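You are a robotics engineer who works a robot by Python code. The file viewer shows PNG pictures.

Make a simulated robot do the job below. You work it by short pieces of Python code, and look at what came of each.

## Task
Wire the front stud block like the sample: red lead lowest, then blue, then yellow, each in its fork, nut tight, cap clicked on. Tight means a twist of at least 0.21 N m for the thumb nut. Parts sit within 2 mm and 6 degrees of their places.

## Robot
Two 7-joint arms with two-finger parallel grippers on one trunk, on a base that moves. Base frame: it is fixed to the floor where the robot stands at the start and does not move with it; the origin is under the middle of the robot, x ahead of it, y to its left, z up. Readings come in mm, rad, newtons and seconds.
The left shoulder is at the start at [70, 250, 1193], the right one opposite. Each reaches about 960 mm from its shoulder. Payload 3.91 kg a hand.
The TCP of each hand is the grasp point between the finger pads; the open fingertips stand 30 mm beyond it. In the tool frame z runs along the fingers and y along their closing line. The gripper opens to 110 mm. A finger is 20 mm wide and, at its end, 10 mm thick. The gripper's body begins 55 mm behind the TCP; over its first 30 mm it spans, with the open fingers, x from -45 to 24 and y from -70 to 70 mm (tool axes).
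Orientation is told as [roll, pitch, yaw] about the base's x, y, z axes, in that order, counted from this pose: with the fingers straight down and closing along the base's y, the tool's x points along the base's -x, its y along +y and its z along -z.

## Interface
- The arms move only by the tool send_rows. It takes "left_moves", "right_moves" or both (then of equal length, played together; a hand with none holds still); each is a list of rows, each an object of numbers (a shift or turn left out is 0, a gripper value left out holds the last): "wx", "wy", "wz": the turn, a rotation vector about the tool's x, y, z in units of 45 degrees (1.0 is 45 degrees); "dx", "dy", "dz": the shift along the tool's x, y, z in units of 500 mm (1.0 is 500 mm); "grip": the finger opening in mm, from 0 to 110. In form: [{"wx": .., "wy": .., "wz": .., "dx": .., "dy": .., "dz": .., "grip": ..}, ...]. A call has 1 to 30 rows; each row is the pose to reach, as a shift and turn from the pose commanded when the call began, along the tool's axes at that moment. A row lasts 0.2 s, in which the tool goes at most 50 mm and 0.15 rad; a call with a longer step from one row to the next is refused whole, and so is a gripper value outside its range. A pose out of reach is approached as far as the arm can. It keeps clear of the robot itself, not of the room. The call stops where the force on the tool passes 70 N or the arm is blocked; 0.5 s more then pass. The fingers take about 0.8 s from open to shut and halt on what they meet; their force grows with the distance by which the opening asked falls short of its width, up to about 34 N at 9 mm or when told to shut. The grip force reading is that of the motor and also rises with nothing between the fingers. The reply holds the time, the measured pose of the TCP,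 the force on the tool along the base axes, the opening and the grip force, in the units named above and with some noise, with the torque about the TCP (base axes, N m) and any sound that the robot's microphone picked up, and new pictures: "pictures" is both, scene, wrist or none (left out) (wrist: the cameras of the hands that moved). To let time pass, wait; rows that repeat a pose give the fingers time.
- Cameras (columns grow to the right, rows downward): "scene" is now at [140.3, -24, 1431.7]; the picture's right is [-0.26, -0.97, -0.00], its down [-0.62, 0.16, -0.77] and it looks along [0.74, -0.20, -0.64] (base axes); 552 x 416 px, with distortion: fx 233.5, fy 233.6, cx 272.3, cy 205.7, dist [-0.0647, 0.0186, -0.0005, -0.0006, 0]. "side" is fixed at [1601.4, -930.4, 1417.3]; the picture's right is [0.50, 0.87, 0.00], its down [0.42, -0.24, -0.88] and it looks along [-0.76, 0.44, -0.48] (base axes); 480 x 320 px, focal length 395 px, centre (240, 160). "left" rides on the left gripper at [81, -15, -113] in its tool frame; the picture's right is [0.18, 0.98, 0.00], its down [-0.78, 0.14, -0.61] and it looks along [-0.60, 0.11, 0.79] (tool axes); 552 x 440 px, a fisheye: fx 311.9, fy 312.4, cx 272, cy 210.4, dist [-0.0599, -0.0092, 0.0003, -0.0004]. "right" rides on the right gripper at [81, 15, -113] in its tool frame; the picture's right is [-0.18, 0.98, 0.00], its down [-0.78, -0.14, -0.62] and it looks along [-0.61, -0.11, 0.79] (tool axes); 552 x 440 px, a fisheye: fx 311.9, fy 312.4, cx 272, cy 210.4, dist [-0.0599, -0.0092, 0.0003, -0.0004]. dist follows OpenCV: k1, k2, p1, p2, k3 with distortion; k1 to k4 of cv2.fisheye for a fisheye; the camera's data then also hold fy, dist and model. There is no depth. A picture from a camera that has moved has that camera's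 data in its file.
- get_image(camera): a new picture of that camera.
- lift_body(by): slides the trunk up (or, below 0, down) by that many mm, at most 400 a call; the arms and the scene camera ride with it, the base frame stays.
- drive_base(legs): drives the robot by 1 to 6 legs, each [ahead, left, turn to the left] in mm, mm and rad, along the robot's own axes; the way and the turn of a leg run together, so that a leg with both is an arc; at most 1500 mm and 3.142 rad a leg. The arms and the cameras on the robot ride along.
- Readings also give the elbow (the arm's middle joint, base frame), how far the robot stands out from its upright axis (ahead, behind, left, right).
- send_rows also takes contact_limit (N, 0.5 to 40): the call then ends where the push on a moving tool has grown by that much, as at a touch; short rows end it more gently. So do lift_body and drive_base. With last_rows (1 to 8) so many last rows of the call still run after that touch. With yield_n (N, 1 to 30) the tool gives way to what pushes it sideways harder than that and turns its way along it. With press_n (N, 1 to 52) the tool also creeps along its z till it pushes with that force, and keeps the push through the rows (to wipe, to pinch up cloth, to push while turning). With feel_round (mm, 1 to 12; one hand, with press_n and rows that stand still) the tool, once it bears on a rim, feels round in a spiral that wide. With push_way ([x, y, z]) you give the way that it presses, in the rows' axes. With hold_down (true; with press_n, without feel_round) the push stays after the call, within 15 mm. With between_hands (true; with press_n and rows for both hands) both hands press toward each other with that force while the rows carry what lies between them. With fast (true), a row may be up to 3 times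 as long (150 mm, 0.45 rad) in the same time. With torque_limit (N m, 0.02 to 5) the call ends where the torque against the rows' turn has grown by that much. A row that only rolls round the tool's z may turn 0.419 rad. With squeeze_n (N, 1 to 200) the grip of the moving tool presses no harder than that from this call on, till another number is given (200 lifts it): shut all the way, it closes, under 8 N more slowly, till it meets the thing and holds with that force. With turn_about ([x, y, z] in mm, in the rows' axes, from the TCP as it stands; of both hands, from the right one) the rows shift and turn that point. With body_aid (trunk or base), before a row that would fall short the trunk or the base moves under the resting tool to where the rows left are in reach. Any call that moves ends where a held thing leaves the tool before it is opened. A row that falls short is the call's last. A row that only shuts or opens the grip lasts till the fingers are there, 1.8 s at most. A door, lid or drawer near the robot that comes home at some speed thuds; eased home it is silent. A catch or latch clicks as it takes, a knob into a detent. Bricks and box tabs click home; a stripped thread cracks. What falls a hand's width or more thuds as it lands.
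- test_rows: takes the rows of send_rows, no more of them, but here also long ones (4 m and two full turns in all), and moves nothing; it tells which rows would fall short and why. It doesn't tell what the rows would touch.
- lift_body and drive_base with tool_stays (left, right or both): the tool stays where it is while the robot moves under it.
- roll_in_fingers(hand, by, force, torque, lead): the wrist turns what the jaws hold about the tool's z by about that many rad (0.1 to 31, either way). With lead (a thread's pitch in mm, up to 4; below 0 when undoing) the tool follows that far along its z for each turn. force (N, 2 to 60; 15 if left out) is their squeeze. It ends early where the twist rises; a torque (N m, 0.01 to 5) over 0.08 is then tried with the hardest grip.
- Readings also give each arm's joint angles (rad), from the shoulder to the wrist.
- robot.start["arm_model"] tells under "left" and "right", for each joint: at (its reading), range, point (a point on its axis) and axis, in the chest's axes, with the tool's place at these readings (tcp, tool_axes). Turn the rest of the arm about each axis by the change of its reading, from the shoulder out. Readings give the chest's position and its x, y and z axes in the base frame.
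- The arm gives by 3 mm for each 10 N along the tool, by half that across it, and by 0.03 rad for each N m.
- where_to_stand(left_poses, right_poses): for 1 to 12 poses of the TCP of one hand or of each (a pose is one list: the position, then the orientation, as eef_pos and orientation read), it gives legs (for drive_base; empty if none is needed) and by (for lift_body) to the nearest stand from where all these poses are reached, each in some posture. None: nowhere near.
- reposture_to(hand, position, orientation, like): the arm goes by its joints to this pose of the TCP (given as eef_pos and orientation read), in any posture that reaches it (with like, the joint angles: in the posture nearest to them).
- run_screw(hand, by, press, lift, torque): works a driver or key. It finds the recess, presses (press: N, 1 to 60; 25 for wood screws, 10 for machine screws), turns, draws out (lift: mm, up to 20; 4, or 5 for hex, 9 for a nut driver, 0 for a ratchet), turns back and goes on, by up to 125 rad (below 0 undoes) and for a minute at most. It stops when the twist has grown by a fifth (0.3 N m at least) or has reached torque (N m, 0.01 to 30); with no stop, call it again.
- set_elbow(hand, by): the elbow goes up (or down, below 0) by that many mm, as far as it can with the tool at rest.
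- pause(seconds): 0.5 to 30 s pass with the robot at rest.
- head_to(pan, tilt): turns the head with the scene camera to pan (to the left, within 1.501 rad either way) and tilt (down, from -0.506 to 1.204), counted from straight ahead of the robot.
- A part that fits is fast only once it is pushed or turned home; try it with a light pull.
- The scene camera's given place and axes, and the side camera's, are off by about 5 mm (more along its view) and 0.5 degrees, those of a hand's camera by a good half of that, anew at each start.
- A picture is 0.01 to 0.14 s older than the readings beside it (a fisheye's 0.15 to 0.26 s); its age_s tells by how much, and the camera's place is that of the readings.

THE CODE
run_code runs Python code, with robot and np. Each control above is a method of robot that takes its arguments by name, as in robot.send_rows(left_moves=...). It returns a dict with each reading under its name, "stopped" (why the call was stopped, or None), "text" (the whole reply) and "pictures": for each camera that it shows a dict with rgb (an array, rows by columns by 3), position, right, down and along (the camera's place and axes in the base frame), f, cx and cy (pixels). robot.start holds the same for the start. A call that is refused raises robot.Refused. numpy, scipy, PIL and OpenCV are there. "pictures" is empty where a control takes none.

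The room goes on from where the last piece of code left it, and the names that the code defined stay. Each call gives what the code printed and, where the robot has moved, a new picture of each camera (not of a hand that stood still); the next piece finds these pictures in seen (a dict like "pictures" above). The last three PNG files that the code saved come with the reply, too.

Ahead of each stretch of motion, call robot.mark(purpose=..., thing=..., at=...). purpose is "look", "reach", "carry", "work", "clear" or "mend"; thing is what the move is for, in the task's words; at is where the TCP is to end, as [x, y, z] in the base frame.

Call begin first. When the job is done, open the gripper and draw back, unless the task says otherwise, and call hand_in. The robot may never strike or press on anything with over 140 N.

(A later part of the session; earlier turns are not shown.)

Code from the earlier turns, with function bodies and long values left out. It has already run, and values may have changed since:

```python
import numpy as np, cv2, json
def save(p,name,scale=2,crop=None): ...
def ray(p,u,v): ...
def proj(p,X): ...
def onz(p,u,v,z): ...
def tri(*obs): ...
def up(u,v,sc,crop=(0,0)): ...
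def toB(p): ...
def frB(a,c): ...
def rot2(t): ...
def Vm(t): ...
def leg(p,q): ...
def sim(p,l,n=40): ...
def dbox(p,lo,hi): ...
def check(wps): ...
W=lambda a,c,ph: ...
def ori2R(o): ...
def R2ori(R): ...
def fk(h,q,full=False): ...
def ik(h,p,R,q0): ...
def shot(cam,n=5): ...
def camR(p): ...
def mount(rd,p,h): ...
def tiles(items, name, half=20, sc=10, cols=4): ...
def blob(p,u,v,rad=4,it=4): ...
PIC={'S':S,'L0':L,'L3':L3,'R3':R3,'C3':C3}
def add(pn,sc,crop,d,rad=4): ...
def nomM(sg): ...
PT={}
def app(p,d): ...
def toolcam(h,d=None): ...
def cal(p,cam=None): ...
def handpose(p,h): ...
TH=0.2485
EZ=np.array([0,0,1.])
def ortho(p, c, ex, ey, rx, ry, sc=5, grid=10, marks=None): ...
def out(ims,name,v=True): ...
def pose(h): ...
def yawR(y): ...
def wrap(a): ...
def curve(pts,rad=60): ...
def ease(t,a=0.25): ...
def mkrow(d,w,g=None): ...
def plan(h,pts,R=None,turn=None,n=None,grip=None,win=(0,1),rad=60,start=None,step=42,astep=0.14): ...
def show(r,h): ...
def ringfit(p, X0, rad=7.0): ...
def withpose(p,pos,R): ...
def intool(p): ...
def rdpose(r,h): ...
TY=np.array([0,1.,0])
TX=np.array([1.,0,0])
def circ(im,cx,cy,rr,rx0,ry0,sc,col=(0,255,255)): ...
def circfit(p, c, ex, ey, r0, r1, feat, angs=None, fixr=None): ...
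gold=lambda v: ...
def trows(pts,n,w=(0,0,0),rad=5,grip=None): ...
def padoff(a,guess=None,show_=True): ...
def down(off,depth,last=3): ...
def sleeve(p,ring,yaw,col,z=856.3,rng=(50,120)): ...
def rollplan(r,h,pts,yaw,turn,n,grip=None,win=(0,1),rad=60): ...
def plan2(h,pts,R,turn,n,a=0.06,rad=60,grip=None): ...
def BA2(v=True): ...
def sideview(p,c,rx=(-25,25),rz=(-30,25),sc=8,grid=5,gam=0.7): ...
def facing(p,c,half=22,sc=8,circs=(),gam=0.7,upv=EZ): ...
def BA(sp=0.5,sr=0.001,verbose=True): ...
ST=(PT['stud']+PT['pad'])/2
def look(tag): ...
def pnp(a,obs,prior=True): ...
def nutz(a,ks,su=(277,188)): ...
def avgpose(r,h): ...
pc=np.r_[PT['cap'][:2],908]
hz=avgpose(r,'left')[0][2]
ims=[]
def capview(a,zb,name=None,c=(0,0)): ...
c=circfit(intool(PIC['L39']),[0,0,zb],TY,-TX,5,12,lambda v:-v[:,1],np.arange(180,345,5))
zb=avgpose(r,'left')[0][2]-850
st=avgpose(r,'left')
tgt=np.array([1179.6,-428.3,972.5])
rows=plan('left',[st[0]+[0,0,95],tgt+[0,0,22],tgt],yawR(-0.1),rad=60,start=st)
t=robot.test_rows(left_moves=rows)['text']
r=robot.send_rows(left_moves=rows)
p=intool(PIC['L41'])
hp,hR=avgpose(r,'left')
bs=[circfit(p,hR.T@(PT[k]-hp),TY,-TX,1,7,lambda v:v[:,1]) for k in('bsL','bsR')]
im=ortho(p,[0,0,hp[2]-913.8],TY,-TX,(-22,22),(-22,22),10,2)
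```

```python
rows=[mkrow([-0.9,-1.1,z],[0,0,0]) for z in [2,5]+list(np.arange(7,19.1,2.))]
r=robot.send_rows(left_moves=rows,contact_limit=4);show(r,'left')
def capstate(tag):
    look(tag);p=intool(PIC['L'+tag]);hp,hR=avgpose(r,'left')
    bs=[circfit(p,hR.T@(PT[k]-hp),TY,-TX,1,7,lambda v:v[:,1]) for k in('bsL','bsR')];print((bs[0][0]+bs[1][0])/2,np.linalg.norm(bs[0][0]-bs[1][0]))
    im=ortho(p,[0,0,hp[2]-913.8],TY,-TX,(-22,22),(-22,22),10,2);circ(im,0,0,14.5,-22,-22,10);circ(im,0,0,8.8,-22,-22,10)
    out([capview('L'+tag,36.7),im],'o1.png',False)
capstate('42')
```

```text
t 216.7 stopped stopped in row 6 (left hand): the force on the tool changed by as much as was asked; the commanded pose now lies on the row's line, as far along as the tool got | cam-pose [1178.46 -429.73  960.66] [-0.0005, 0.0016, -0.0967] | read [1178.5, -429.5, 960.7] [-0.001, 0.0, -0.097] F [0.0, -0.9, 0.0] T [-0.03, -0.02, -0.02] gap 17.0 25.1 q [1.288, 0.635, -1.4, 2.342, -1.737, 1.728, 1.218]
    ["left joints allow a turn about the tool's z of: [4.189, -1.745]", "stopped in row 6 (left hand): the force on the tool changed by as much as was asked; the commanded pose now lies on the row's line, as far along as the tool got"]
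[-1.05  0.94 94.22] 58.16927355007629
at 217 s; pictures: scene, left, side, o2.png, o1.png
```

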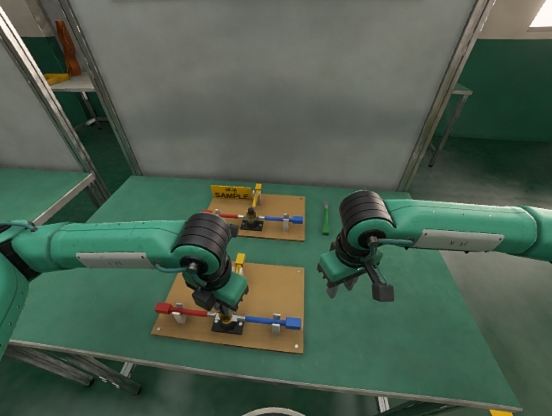

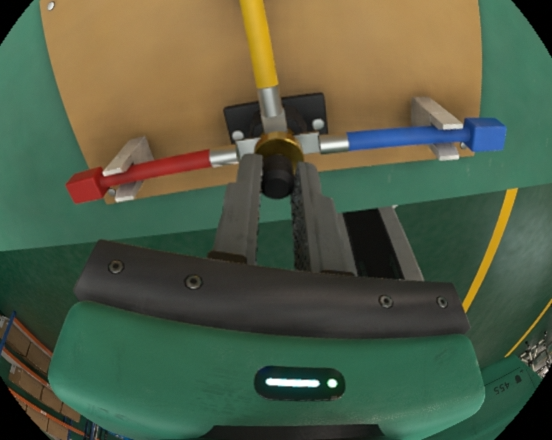

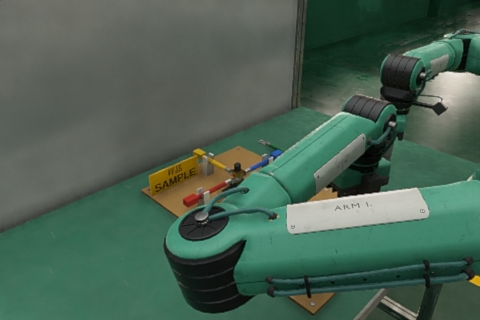

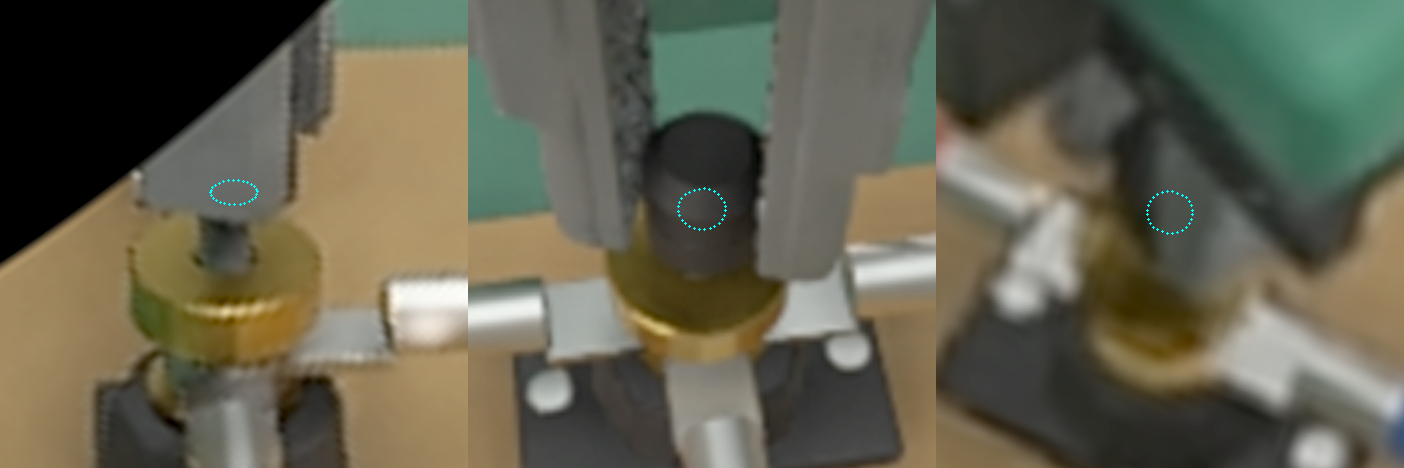

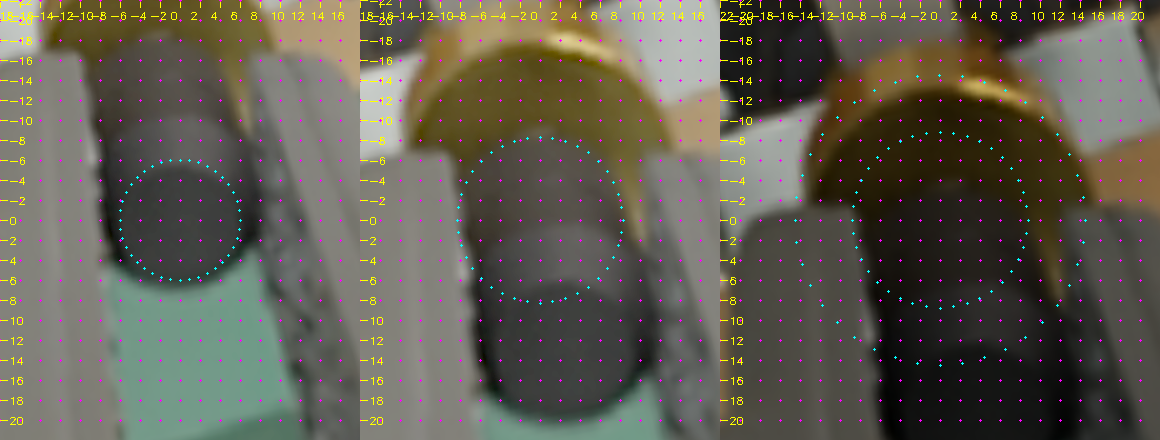

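```python
rows=[mkrow([-0.5,0.95,z],[0,0,0]) for z in [-0.3,0.5,2,3.5,5,6.5,8,9.5]]
r=robot.send_rows(left_moves=rows,contact_limit=5);show(r,'left')
capstate('43')
```

```text
t 219.1 stopped stopped in row 8 (left hand): the force on the tool changed by as much as was asked; the commanded pose now lies on the row's line, as far along as the tool got | cam-pose [1180.83 -427.88  952.7 ] [-0.0014, 0.001, -0.0985] | read [1179.3, -428.8, 953.4] [-0.001, 0.0, -0.095] F [0.7, -0.4, 0.7] T [0.02, -0.03, -0.01] gap 17.0 24.9 q [1.274, 0.635, -1.41, 2.342, -1.759, 1.723, 1.218]
    ["left joints allow a turn about the tool's z of: [4.189, -1.745]", "stopped in row 8 (left hand): the force on the tool changed by as much as was asked; the commanded pose now lies on the row's line, as far along as the tool got"]
[ 0.54 -0.03 86.59] 58.46125011584748
at 219 s; pictures: scene, left, side, o2.png, o1.png
```

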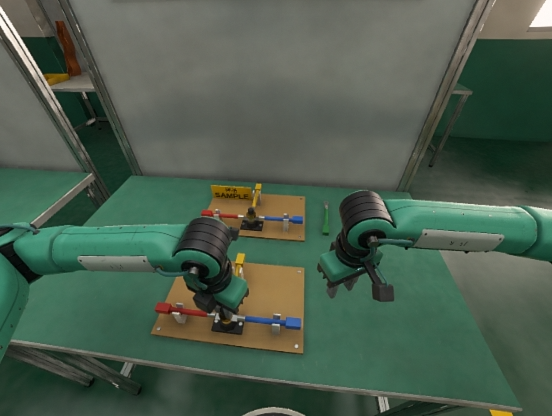

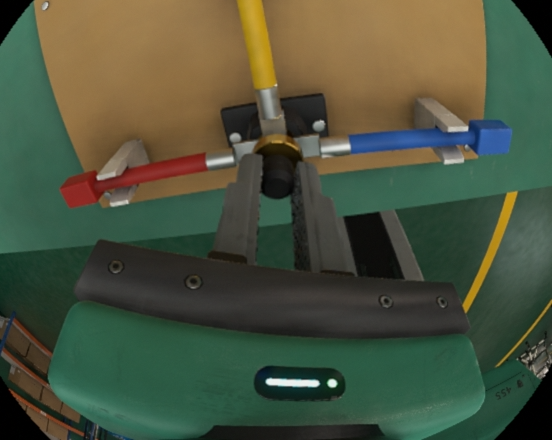

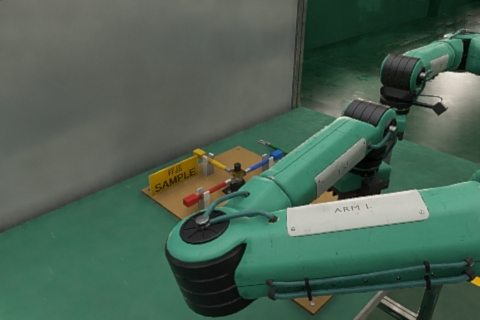

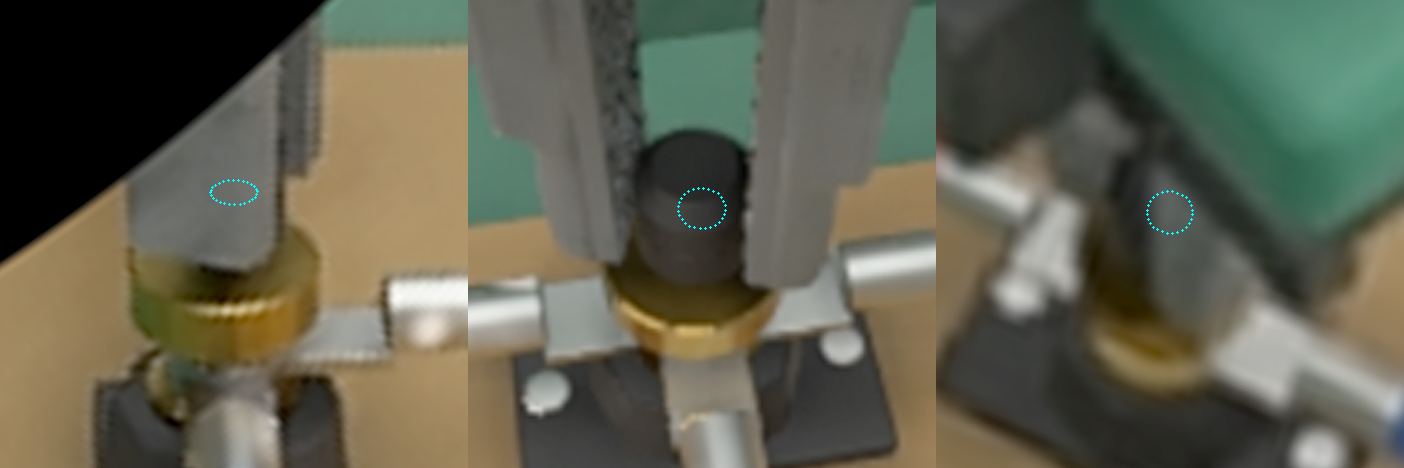

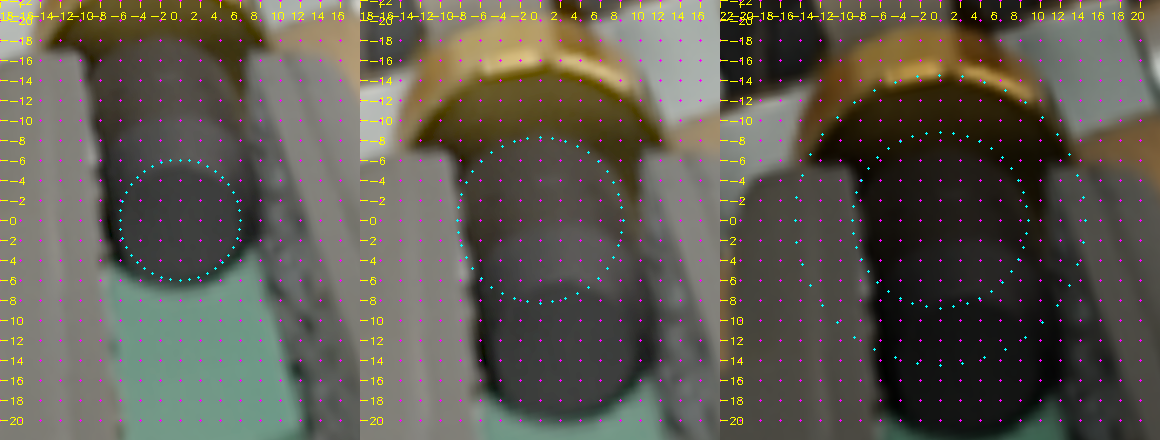

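```python
robot.mark(purpose="work",thing="cap",at=[ST[0],ST[1],950.7])
r=robot.send_rows(left_moves=[{'dz':0.0} for _ in range(8)],press_n=24,squeeze_n=200);show(r,'left')
capstate('44')
```

```text
t 221.0 stopped None | cam-pose [1179.59 -427.46  948.5 ] [0.0025, 0.0017, -0.0975] | read [1179.8, -428.3, 949.1] [0.001, 0.002, -0.095] F [3.0, 2.1, 21.4] T [0.05, -0.11, 0.08] gap 17.1 25.8 q [1.264, 0.637, -1.417, 2.337, -1.775, 1.714, 1.21]
    ['left_mean force: [2.53, 1.77, 18.43]', 'right_mean force: [-0.11, -0.12, 0.01]', "left joints allow a turn about the tool's z of: [4.189, -1.745]", 'heard: snap']
[ 0.04 -0.5  82.34] 58.463721952160924
at 221 s; pictures: scene, left, side, o2.png, o1.png
```

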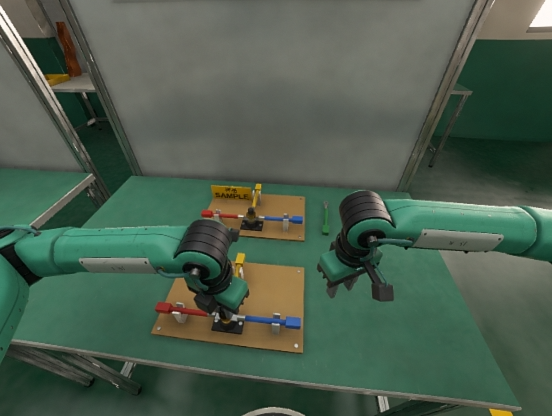

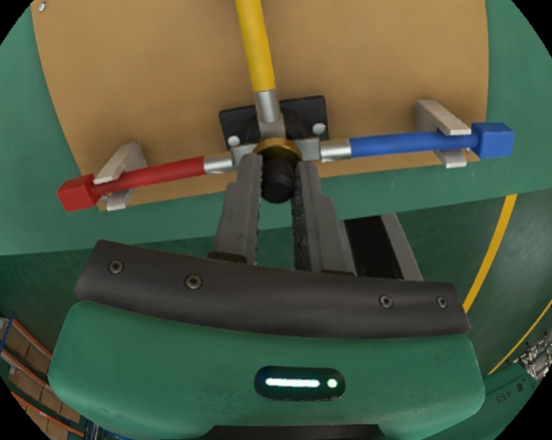

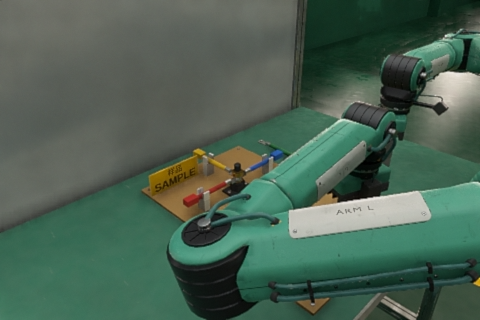

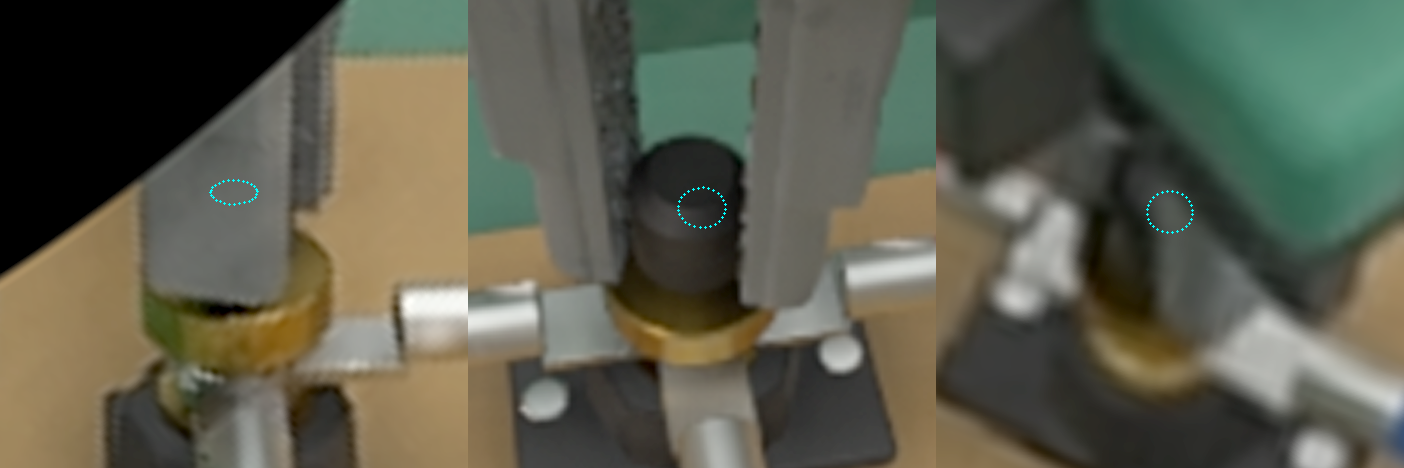

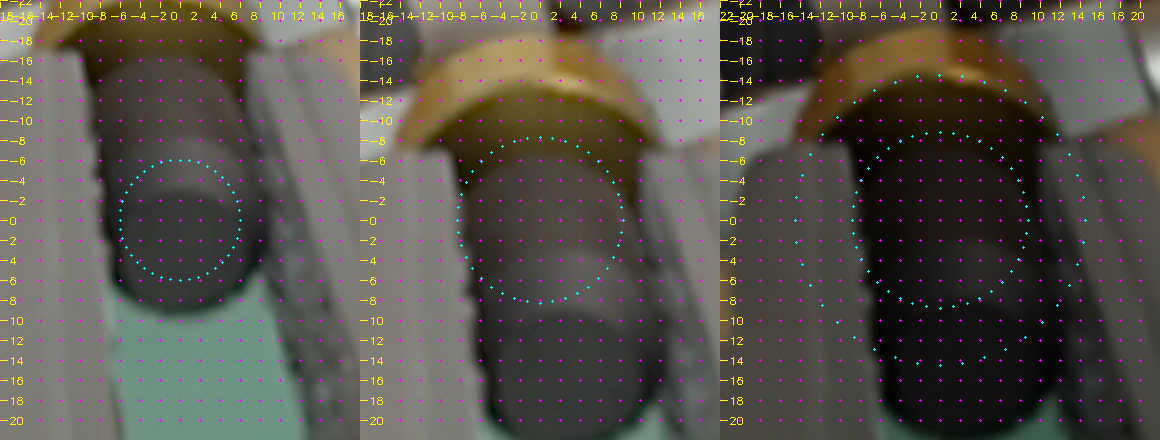

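```python
r=robot.send_rows(left_moves=[{'dz':-z/500} for z in(2,4,4,4)]);show(r,'left')
```

```text
t 221.8 stopped None | cam-pose [1180.37 -427.12  948.28] [0.0018, -0.0018, -0.0969] | read [1179.7, -428.3, 949.0] [0.001, -0.002, -0.097] F [2.5, 3.7, 8.7] T [0.05, -0.04, 0.03] gap 17.0 24.9 q [1.264, 0.637, -1.417, 2.337, -1.772, 1.716, 1.211]
    ['left_mean force: [2.99, 2.76, 10.18]', 'right_mean force: [-0.01, 0.09, 0.06]', "left joints allow a turn about the tool's z of: [4.189, -1.745]"]
at 222 s; pictures: scene, side
```

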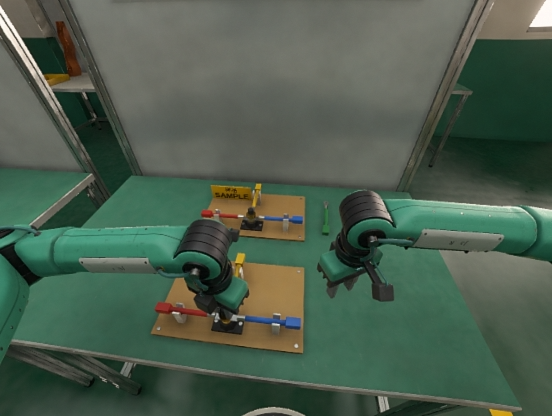

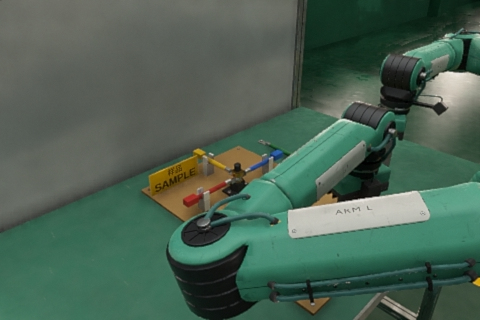

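```python
r=robot.send_rows(left_moves=[mkrow([-0.35,0.4,-z],[0,0,0]) for z in(2.2,4.1,4.1,4.1)]);show(r,'left')
```

```text
t 222.7 stopped None | cam-pose [1180.41 -427.12  948.26] [0.0015, -0.0004, -0.0966] | read [1179.8, -428.3, 949.1] [0.001, 0.0, -0.095] F [-0.3, 3.2, -1.5] T [0.07, 0.04, 0.03] gap 17.0 25.1 q [1.264, 0.637, -1.417, 2.34, -1.773, 1.716, 1.215]
    ['left_mean force: [-0.61, 3.03, -1.61]', 'right_mean force: [0.1, -0.23, -0.16]', "left joints allow a turn about the tool's z of: [4.189, -1.745]"]
at 223 s; pictures: scene, side
```

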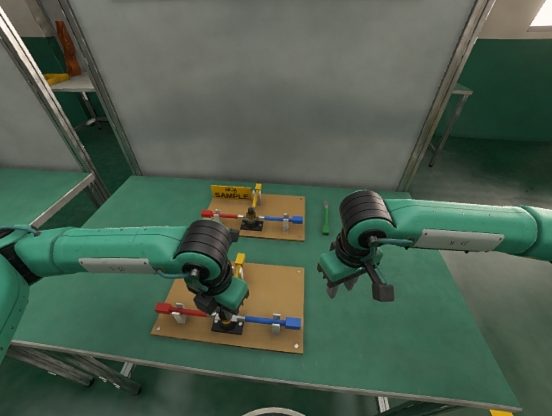

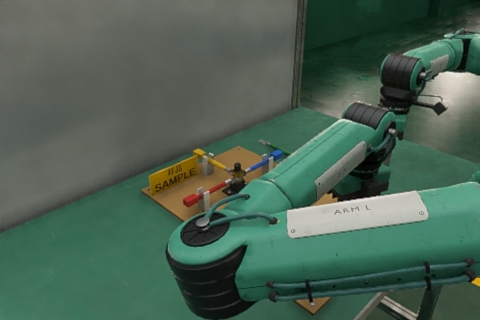

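```python
r=robot.send_rows(left_moves=[mkrow([0,0.4,-0.9],[0,0,0]) for z in range(3)]);show(r,'left')
if r['left_mean force'][2]<-2.5:
    robot.mark(purpose="clear",thing="cap",at=[ST[0],ST[1],951])
    r=robot.send_rows(left_moves=[{'grip':45}]);show(r,'left')
capstate('45')
```

```text
t 223.4 stopped None | cam-pose [1180.42 -426.98  948.26] [-0.0001, -0.0007, -0.0964] | read [1179.7, -428.3, 949.1] [-0.001, 0.0, -0.095] F [0.6, -0.4, -1.0] T [-0.01, 0.0, 0.04] gap 17.0 25.0 q [1.264, 0.634, -1.417, 2.34, -1.773, 1.719, 1.216]
    ['left_mean force: [0.07, 0.33, -1.73]', 'right_mean force: [0.08, -0.06, 0.12]', "left joints allow a turn about the tool's z of: [4.189, -1.745]"]
[-0.22 -0.44 82.22] 58.27886542824466
at 223 s; pictures: scene, side, o2.png, o1.png
```

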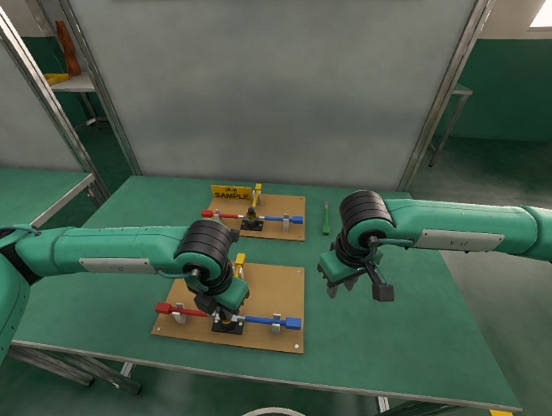

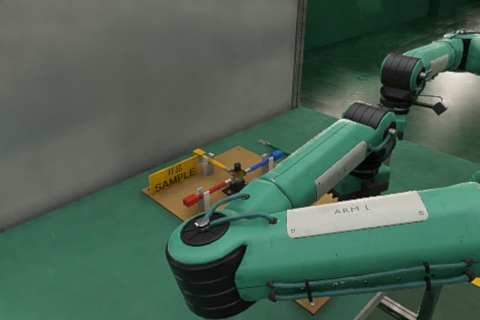

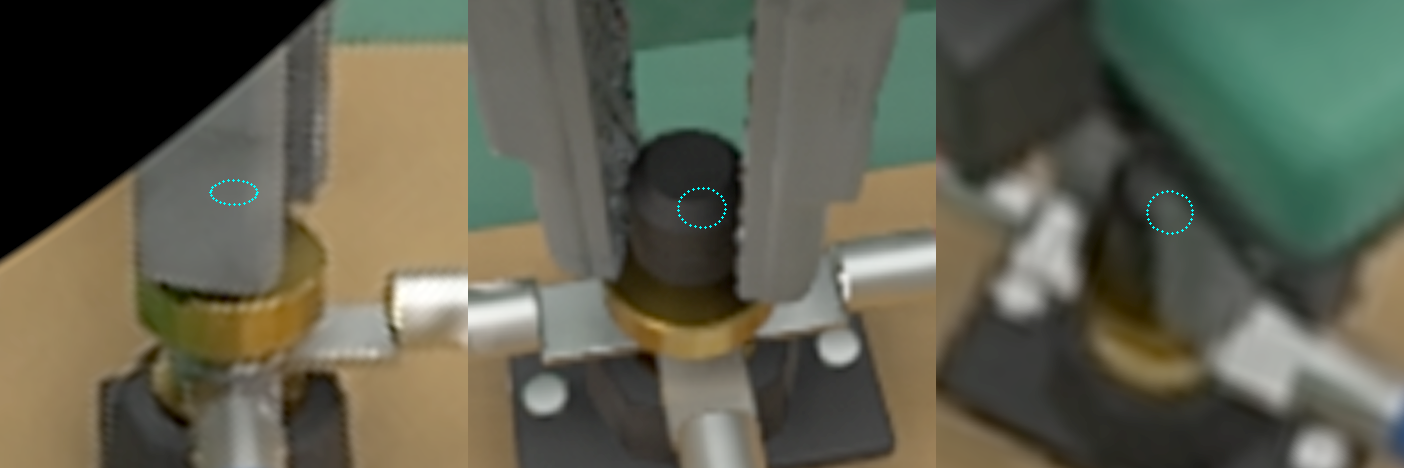

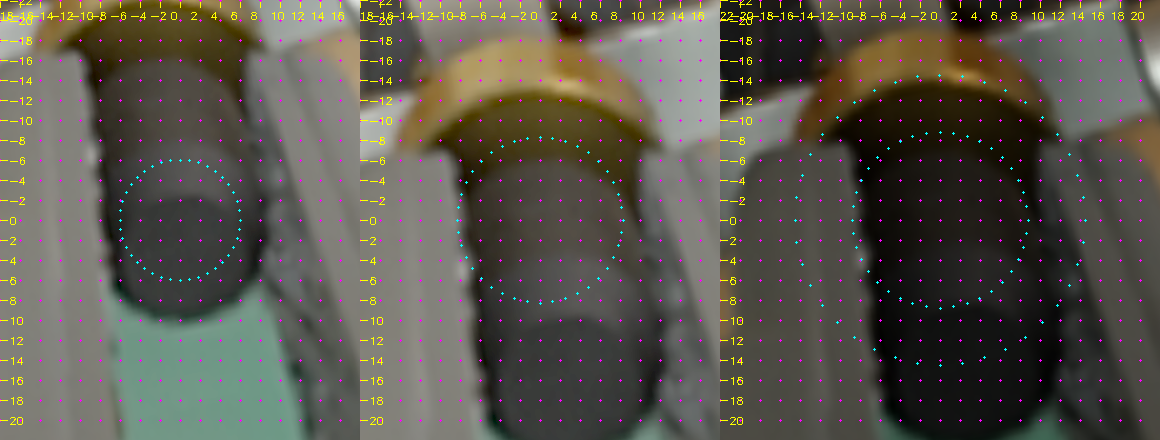

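```python
robot.mark(purpose="clear",thing="cap",at=[ST[0],ST[1],951])
r=robot.send_rows(left_moves=[{'grip':70}]);show(r,'left')
PIC['L46']=shot('left');PIC['R46']=shot('right');PIC['C46']=shot('scene')
def stack(p,c):
    d=np.array(c)-p['position'];D=np.linalg.norm(d);d/=D;print('elev',np.degrees(np.arcsin(-d[2])),D)
    return sideview(p,c,(-19,19),(-38,28),9,5)
SS=PT['ssFL']+PT['pad']-PT['fsFL']
out([stack(cal(PIC['R46']),np.r_[ST[:2],914]),stack(cal('R3'),np.r_[SS[:2],914]),stack(cal('L4'),np.r_[SS[:2],914]),stack(cal(PIC['L46']),np.r_[ST[:2],914])],'o1.png',False)
```

```text
t 224.2 stopped None | cam-pose [1180.61 -427.25  949.37] [0.0025, -0.0004, -0.096] | read [1178.3, -427.4, 949.9] [0.001, -0.002, -0.095] F [0.3, 0.4, 0.0] T [0.0, 0.0, -0.03] gap 70.2 0.1 q [1.265, 0.634, -1.415, 2.339, -1.77, 1.719, 1.216]
    ['left_mean force: [-0.22, -0.02, -0.66]', 'right_mean force: [0.21, 0.31, -0.18]', "left joints allow a turn about the tool's z of: [4.189, -1.745]"]
elev 33.345092559212404 321.6593360986492
elev 31.187619815918136 612.4543760365758
elev 44.0707536110085 340.0515082531882
elev 59.69850619703387 169.3757990169617
at 224 s; pictures: scene, left, side, o1.png
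```

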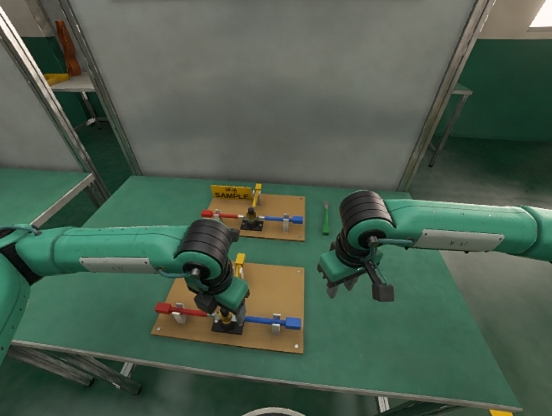

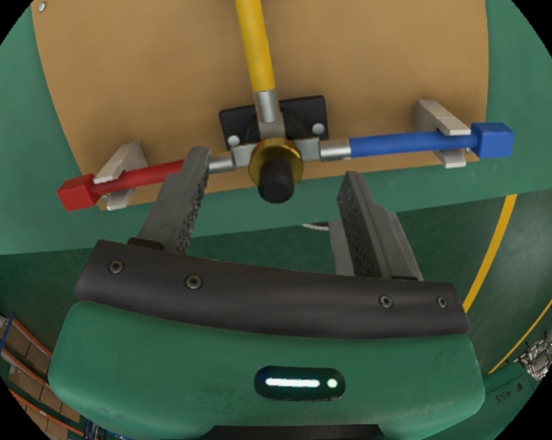

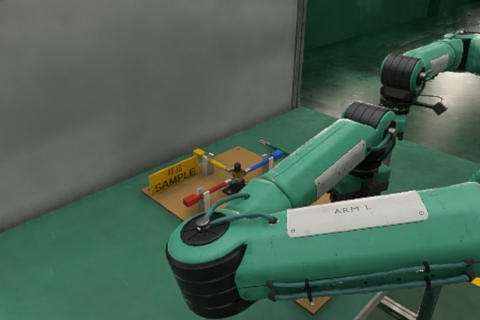

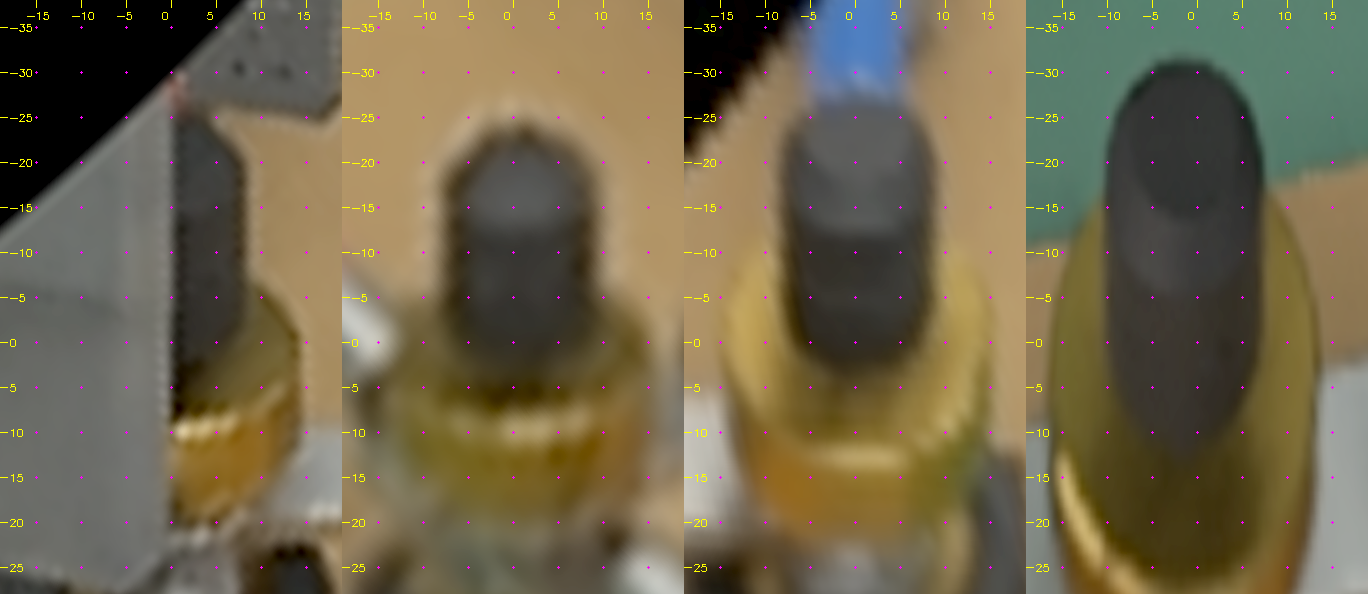

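```python
st=avgpose(r,'left');end=np.array([1150,-600,1080.])
rows=plan('left',[st[0]+[0,0,70],end],st[1],start=st,rad=40)
t=robot.test_rows(left_moves=rows)['text'];print(t);assert 'every row' in t
robot.mark(purpose="clear",thing="front stud block",at=end.tolist())
r=robot.send_rows(left_moves=rows);show(r,'left')
PIC['L47']=shot('left');PIC['R47']=shot('right');PIC['C47']=shot('scene')
save(PIC['C47'],'scene.png',5,(130,170,380,370));save(PIC['L47'],'left.png',4,(280,0,552,260))
out([stack(cal(PIC['R47']),np.r_[ST[:2],914]),stack(cal('R3'),np.r_[SS[:2],914]),stack(cal('L4'),np.r_[SS[:2],914]),stack(cal(PIC['L47']),np.r_[ST[:2],914])],'o1.png',False)
for col,y0,z in(('r',TH-np.pi/2,897.5),('b',TH+np.pi/2,900.5)):
    try: print(col,np.degrees(sleeve(cal(PIC['C47']),ST,y0,col,z,(48,100))[0]-y0))
    except Exception as e: print(col,e)
```

```text
every row is in reach
t 227.0 stopped None | cam-pose [1151.84 -600.71 1080.22] [0.0009, -0.0025, -0.0967] | read [1151.9, -600.8, 1080.4] [0.001, -0.002, -0.095] F [-0.3, 0.3, 0.6] T [-0.01, 0.0, -0.01] gap 70.2 0.1 q [1.492, 1.005, -1.225, 2.164, -1.449, 1.826, 0.714]
    ["left joints allow a turn about the tool's z of: [3.665, -2.269]"]
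elev 33.483975685996164 320.66074528033096
elev 31.187619815918136 612.4543760365758
elev 44.0707536110085 340.0515082531882
elev 52.425642628911525 349.41305364297625
r -0.8410616324889161
b -0.28471716677876685
at 227 s; pictures: scene, left, side, scene.png, left.png, o1.png
```

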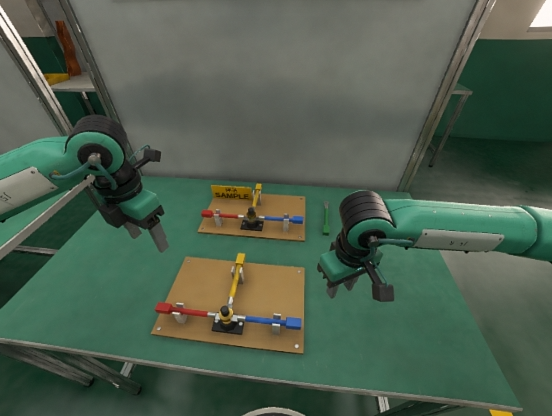

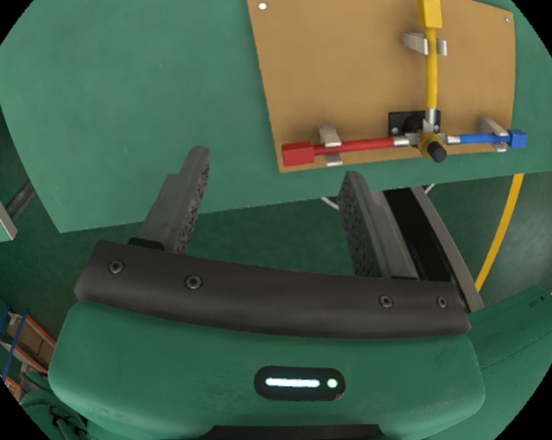

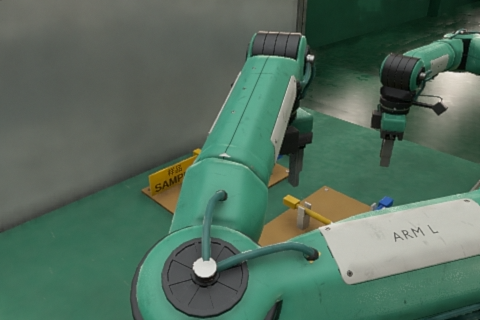

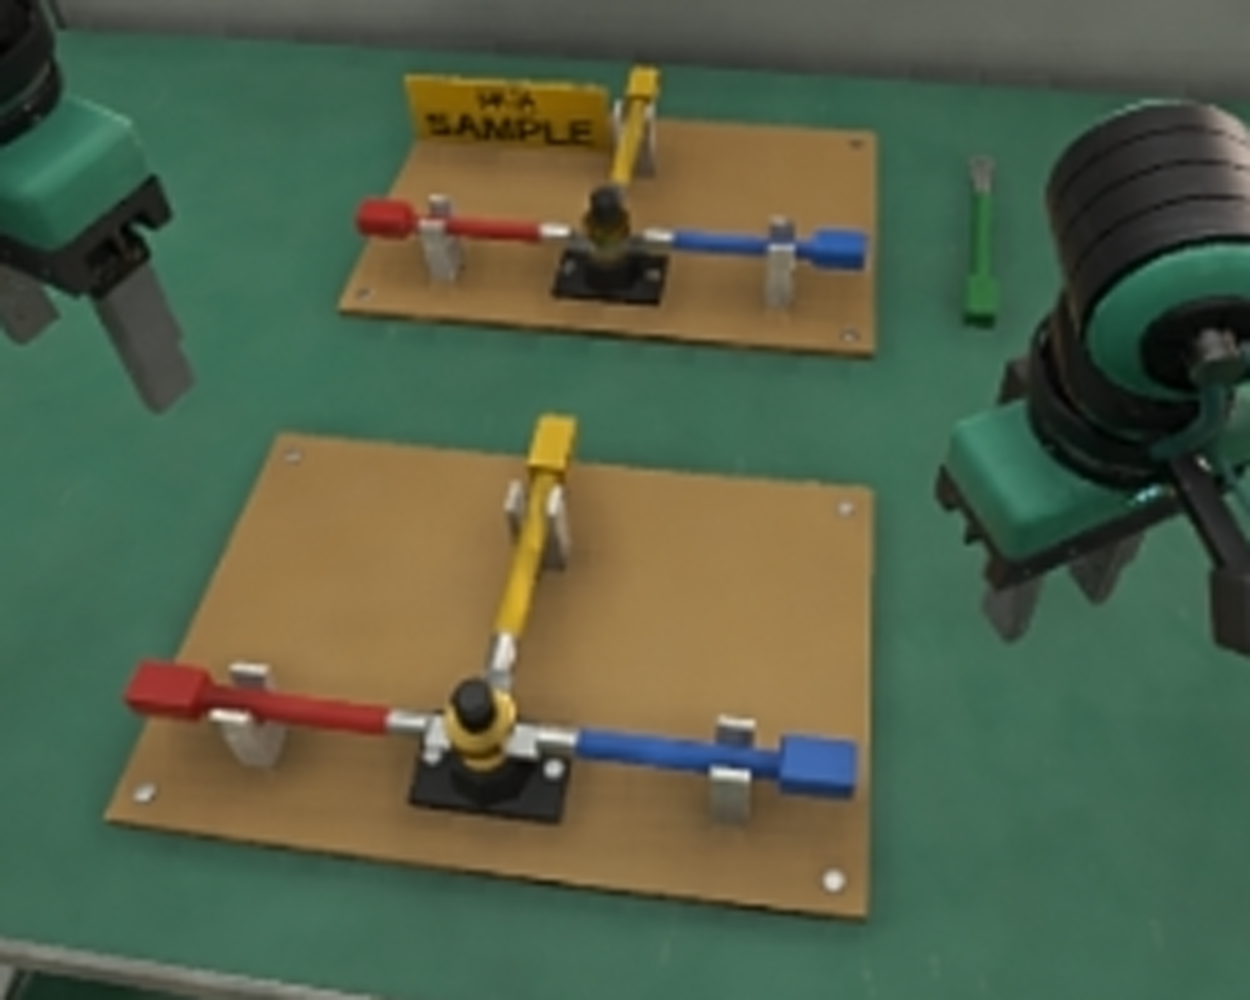

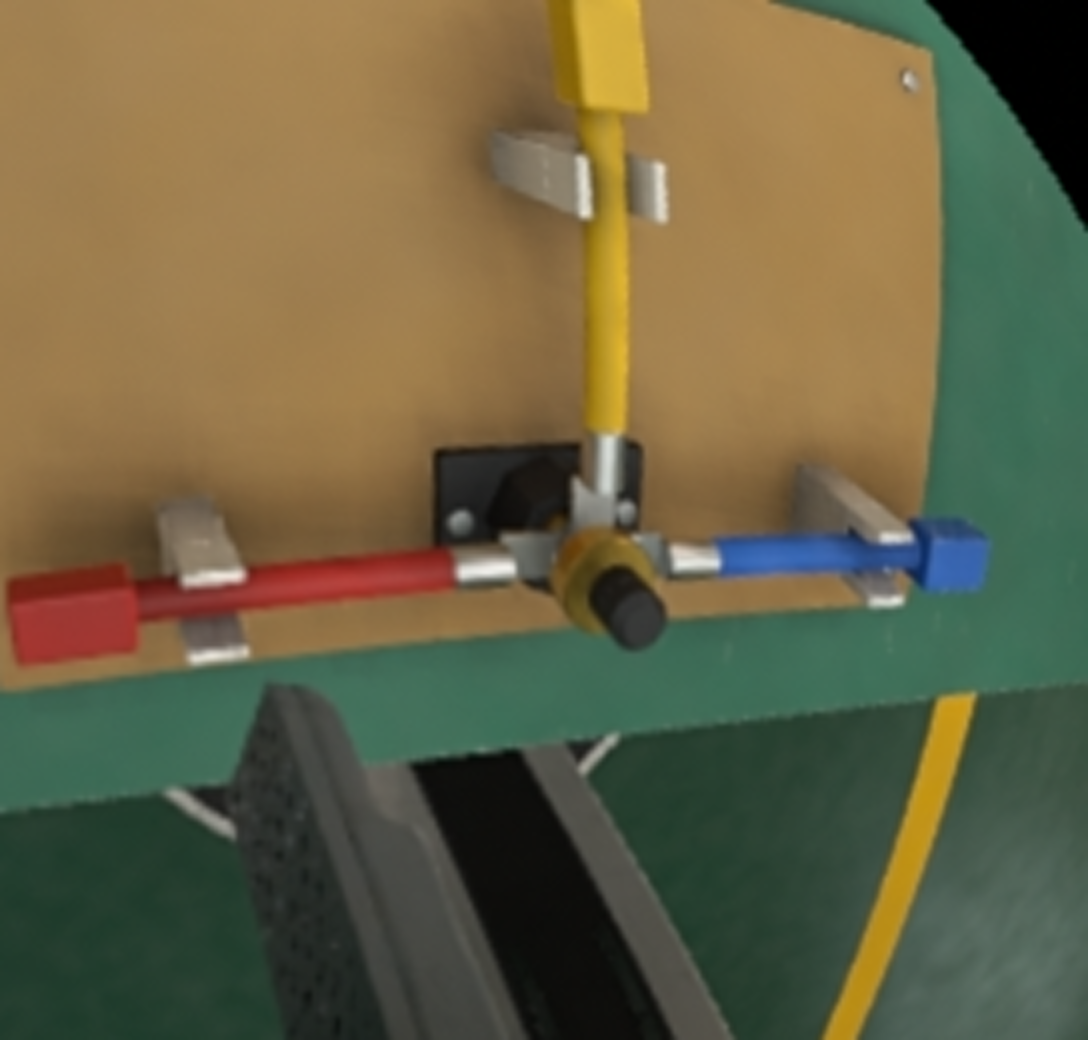

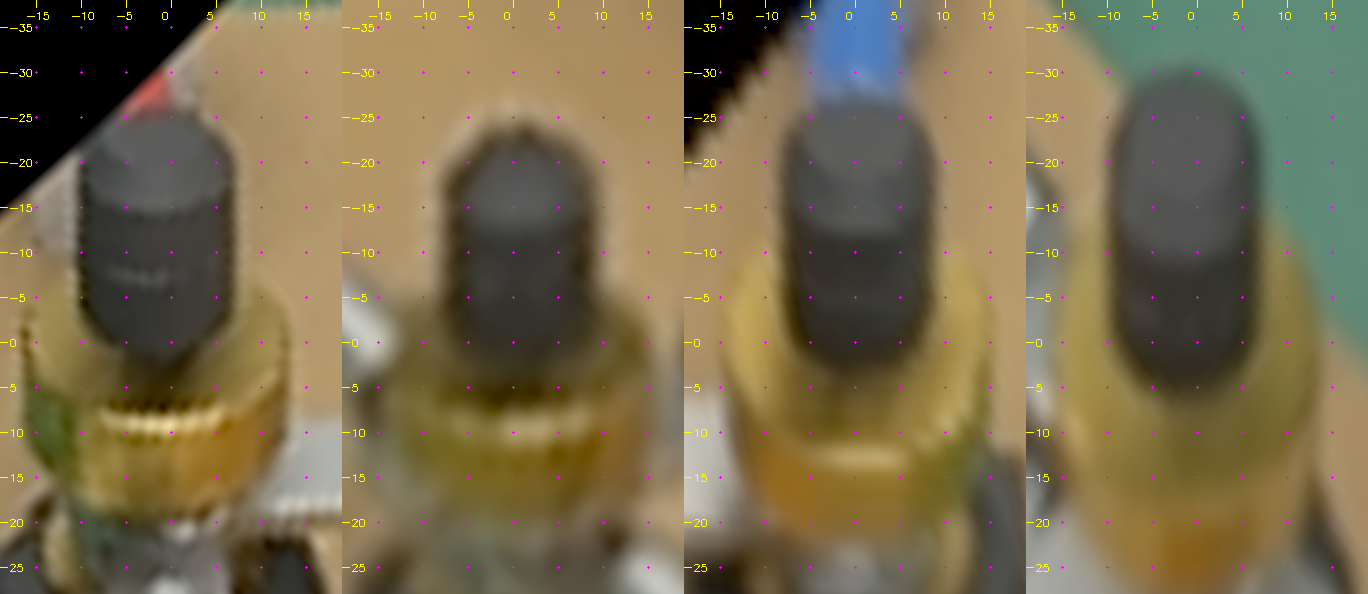

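Request:
hand_in()

```text
Handed in.
```

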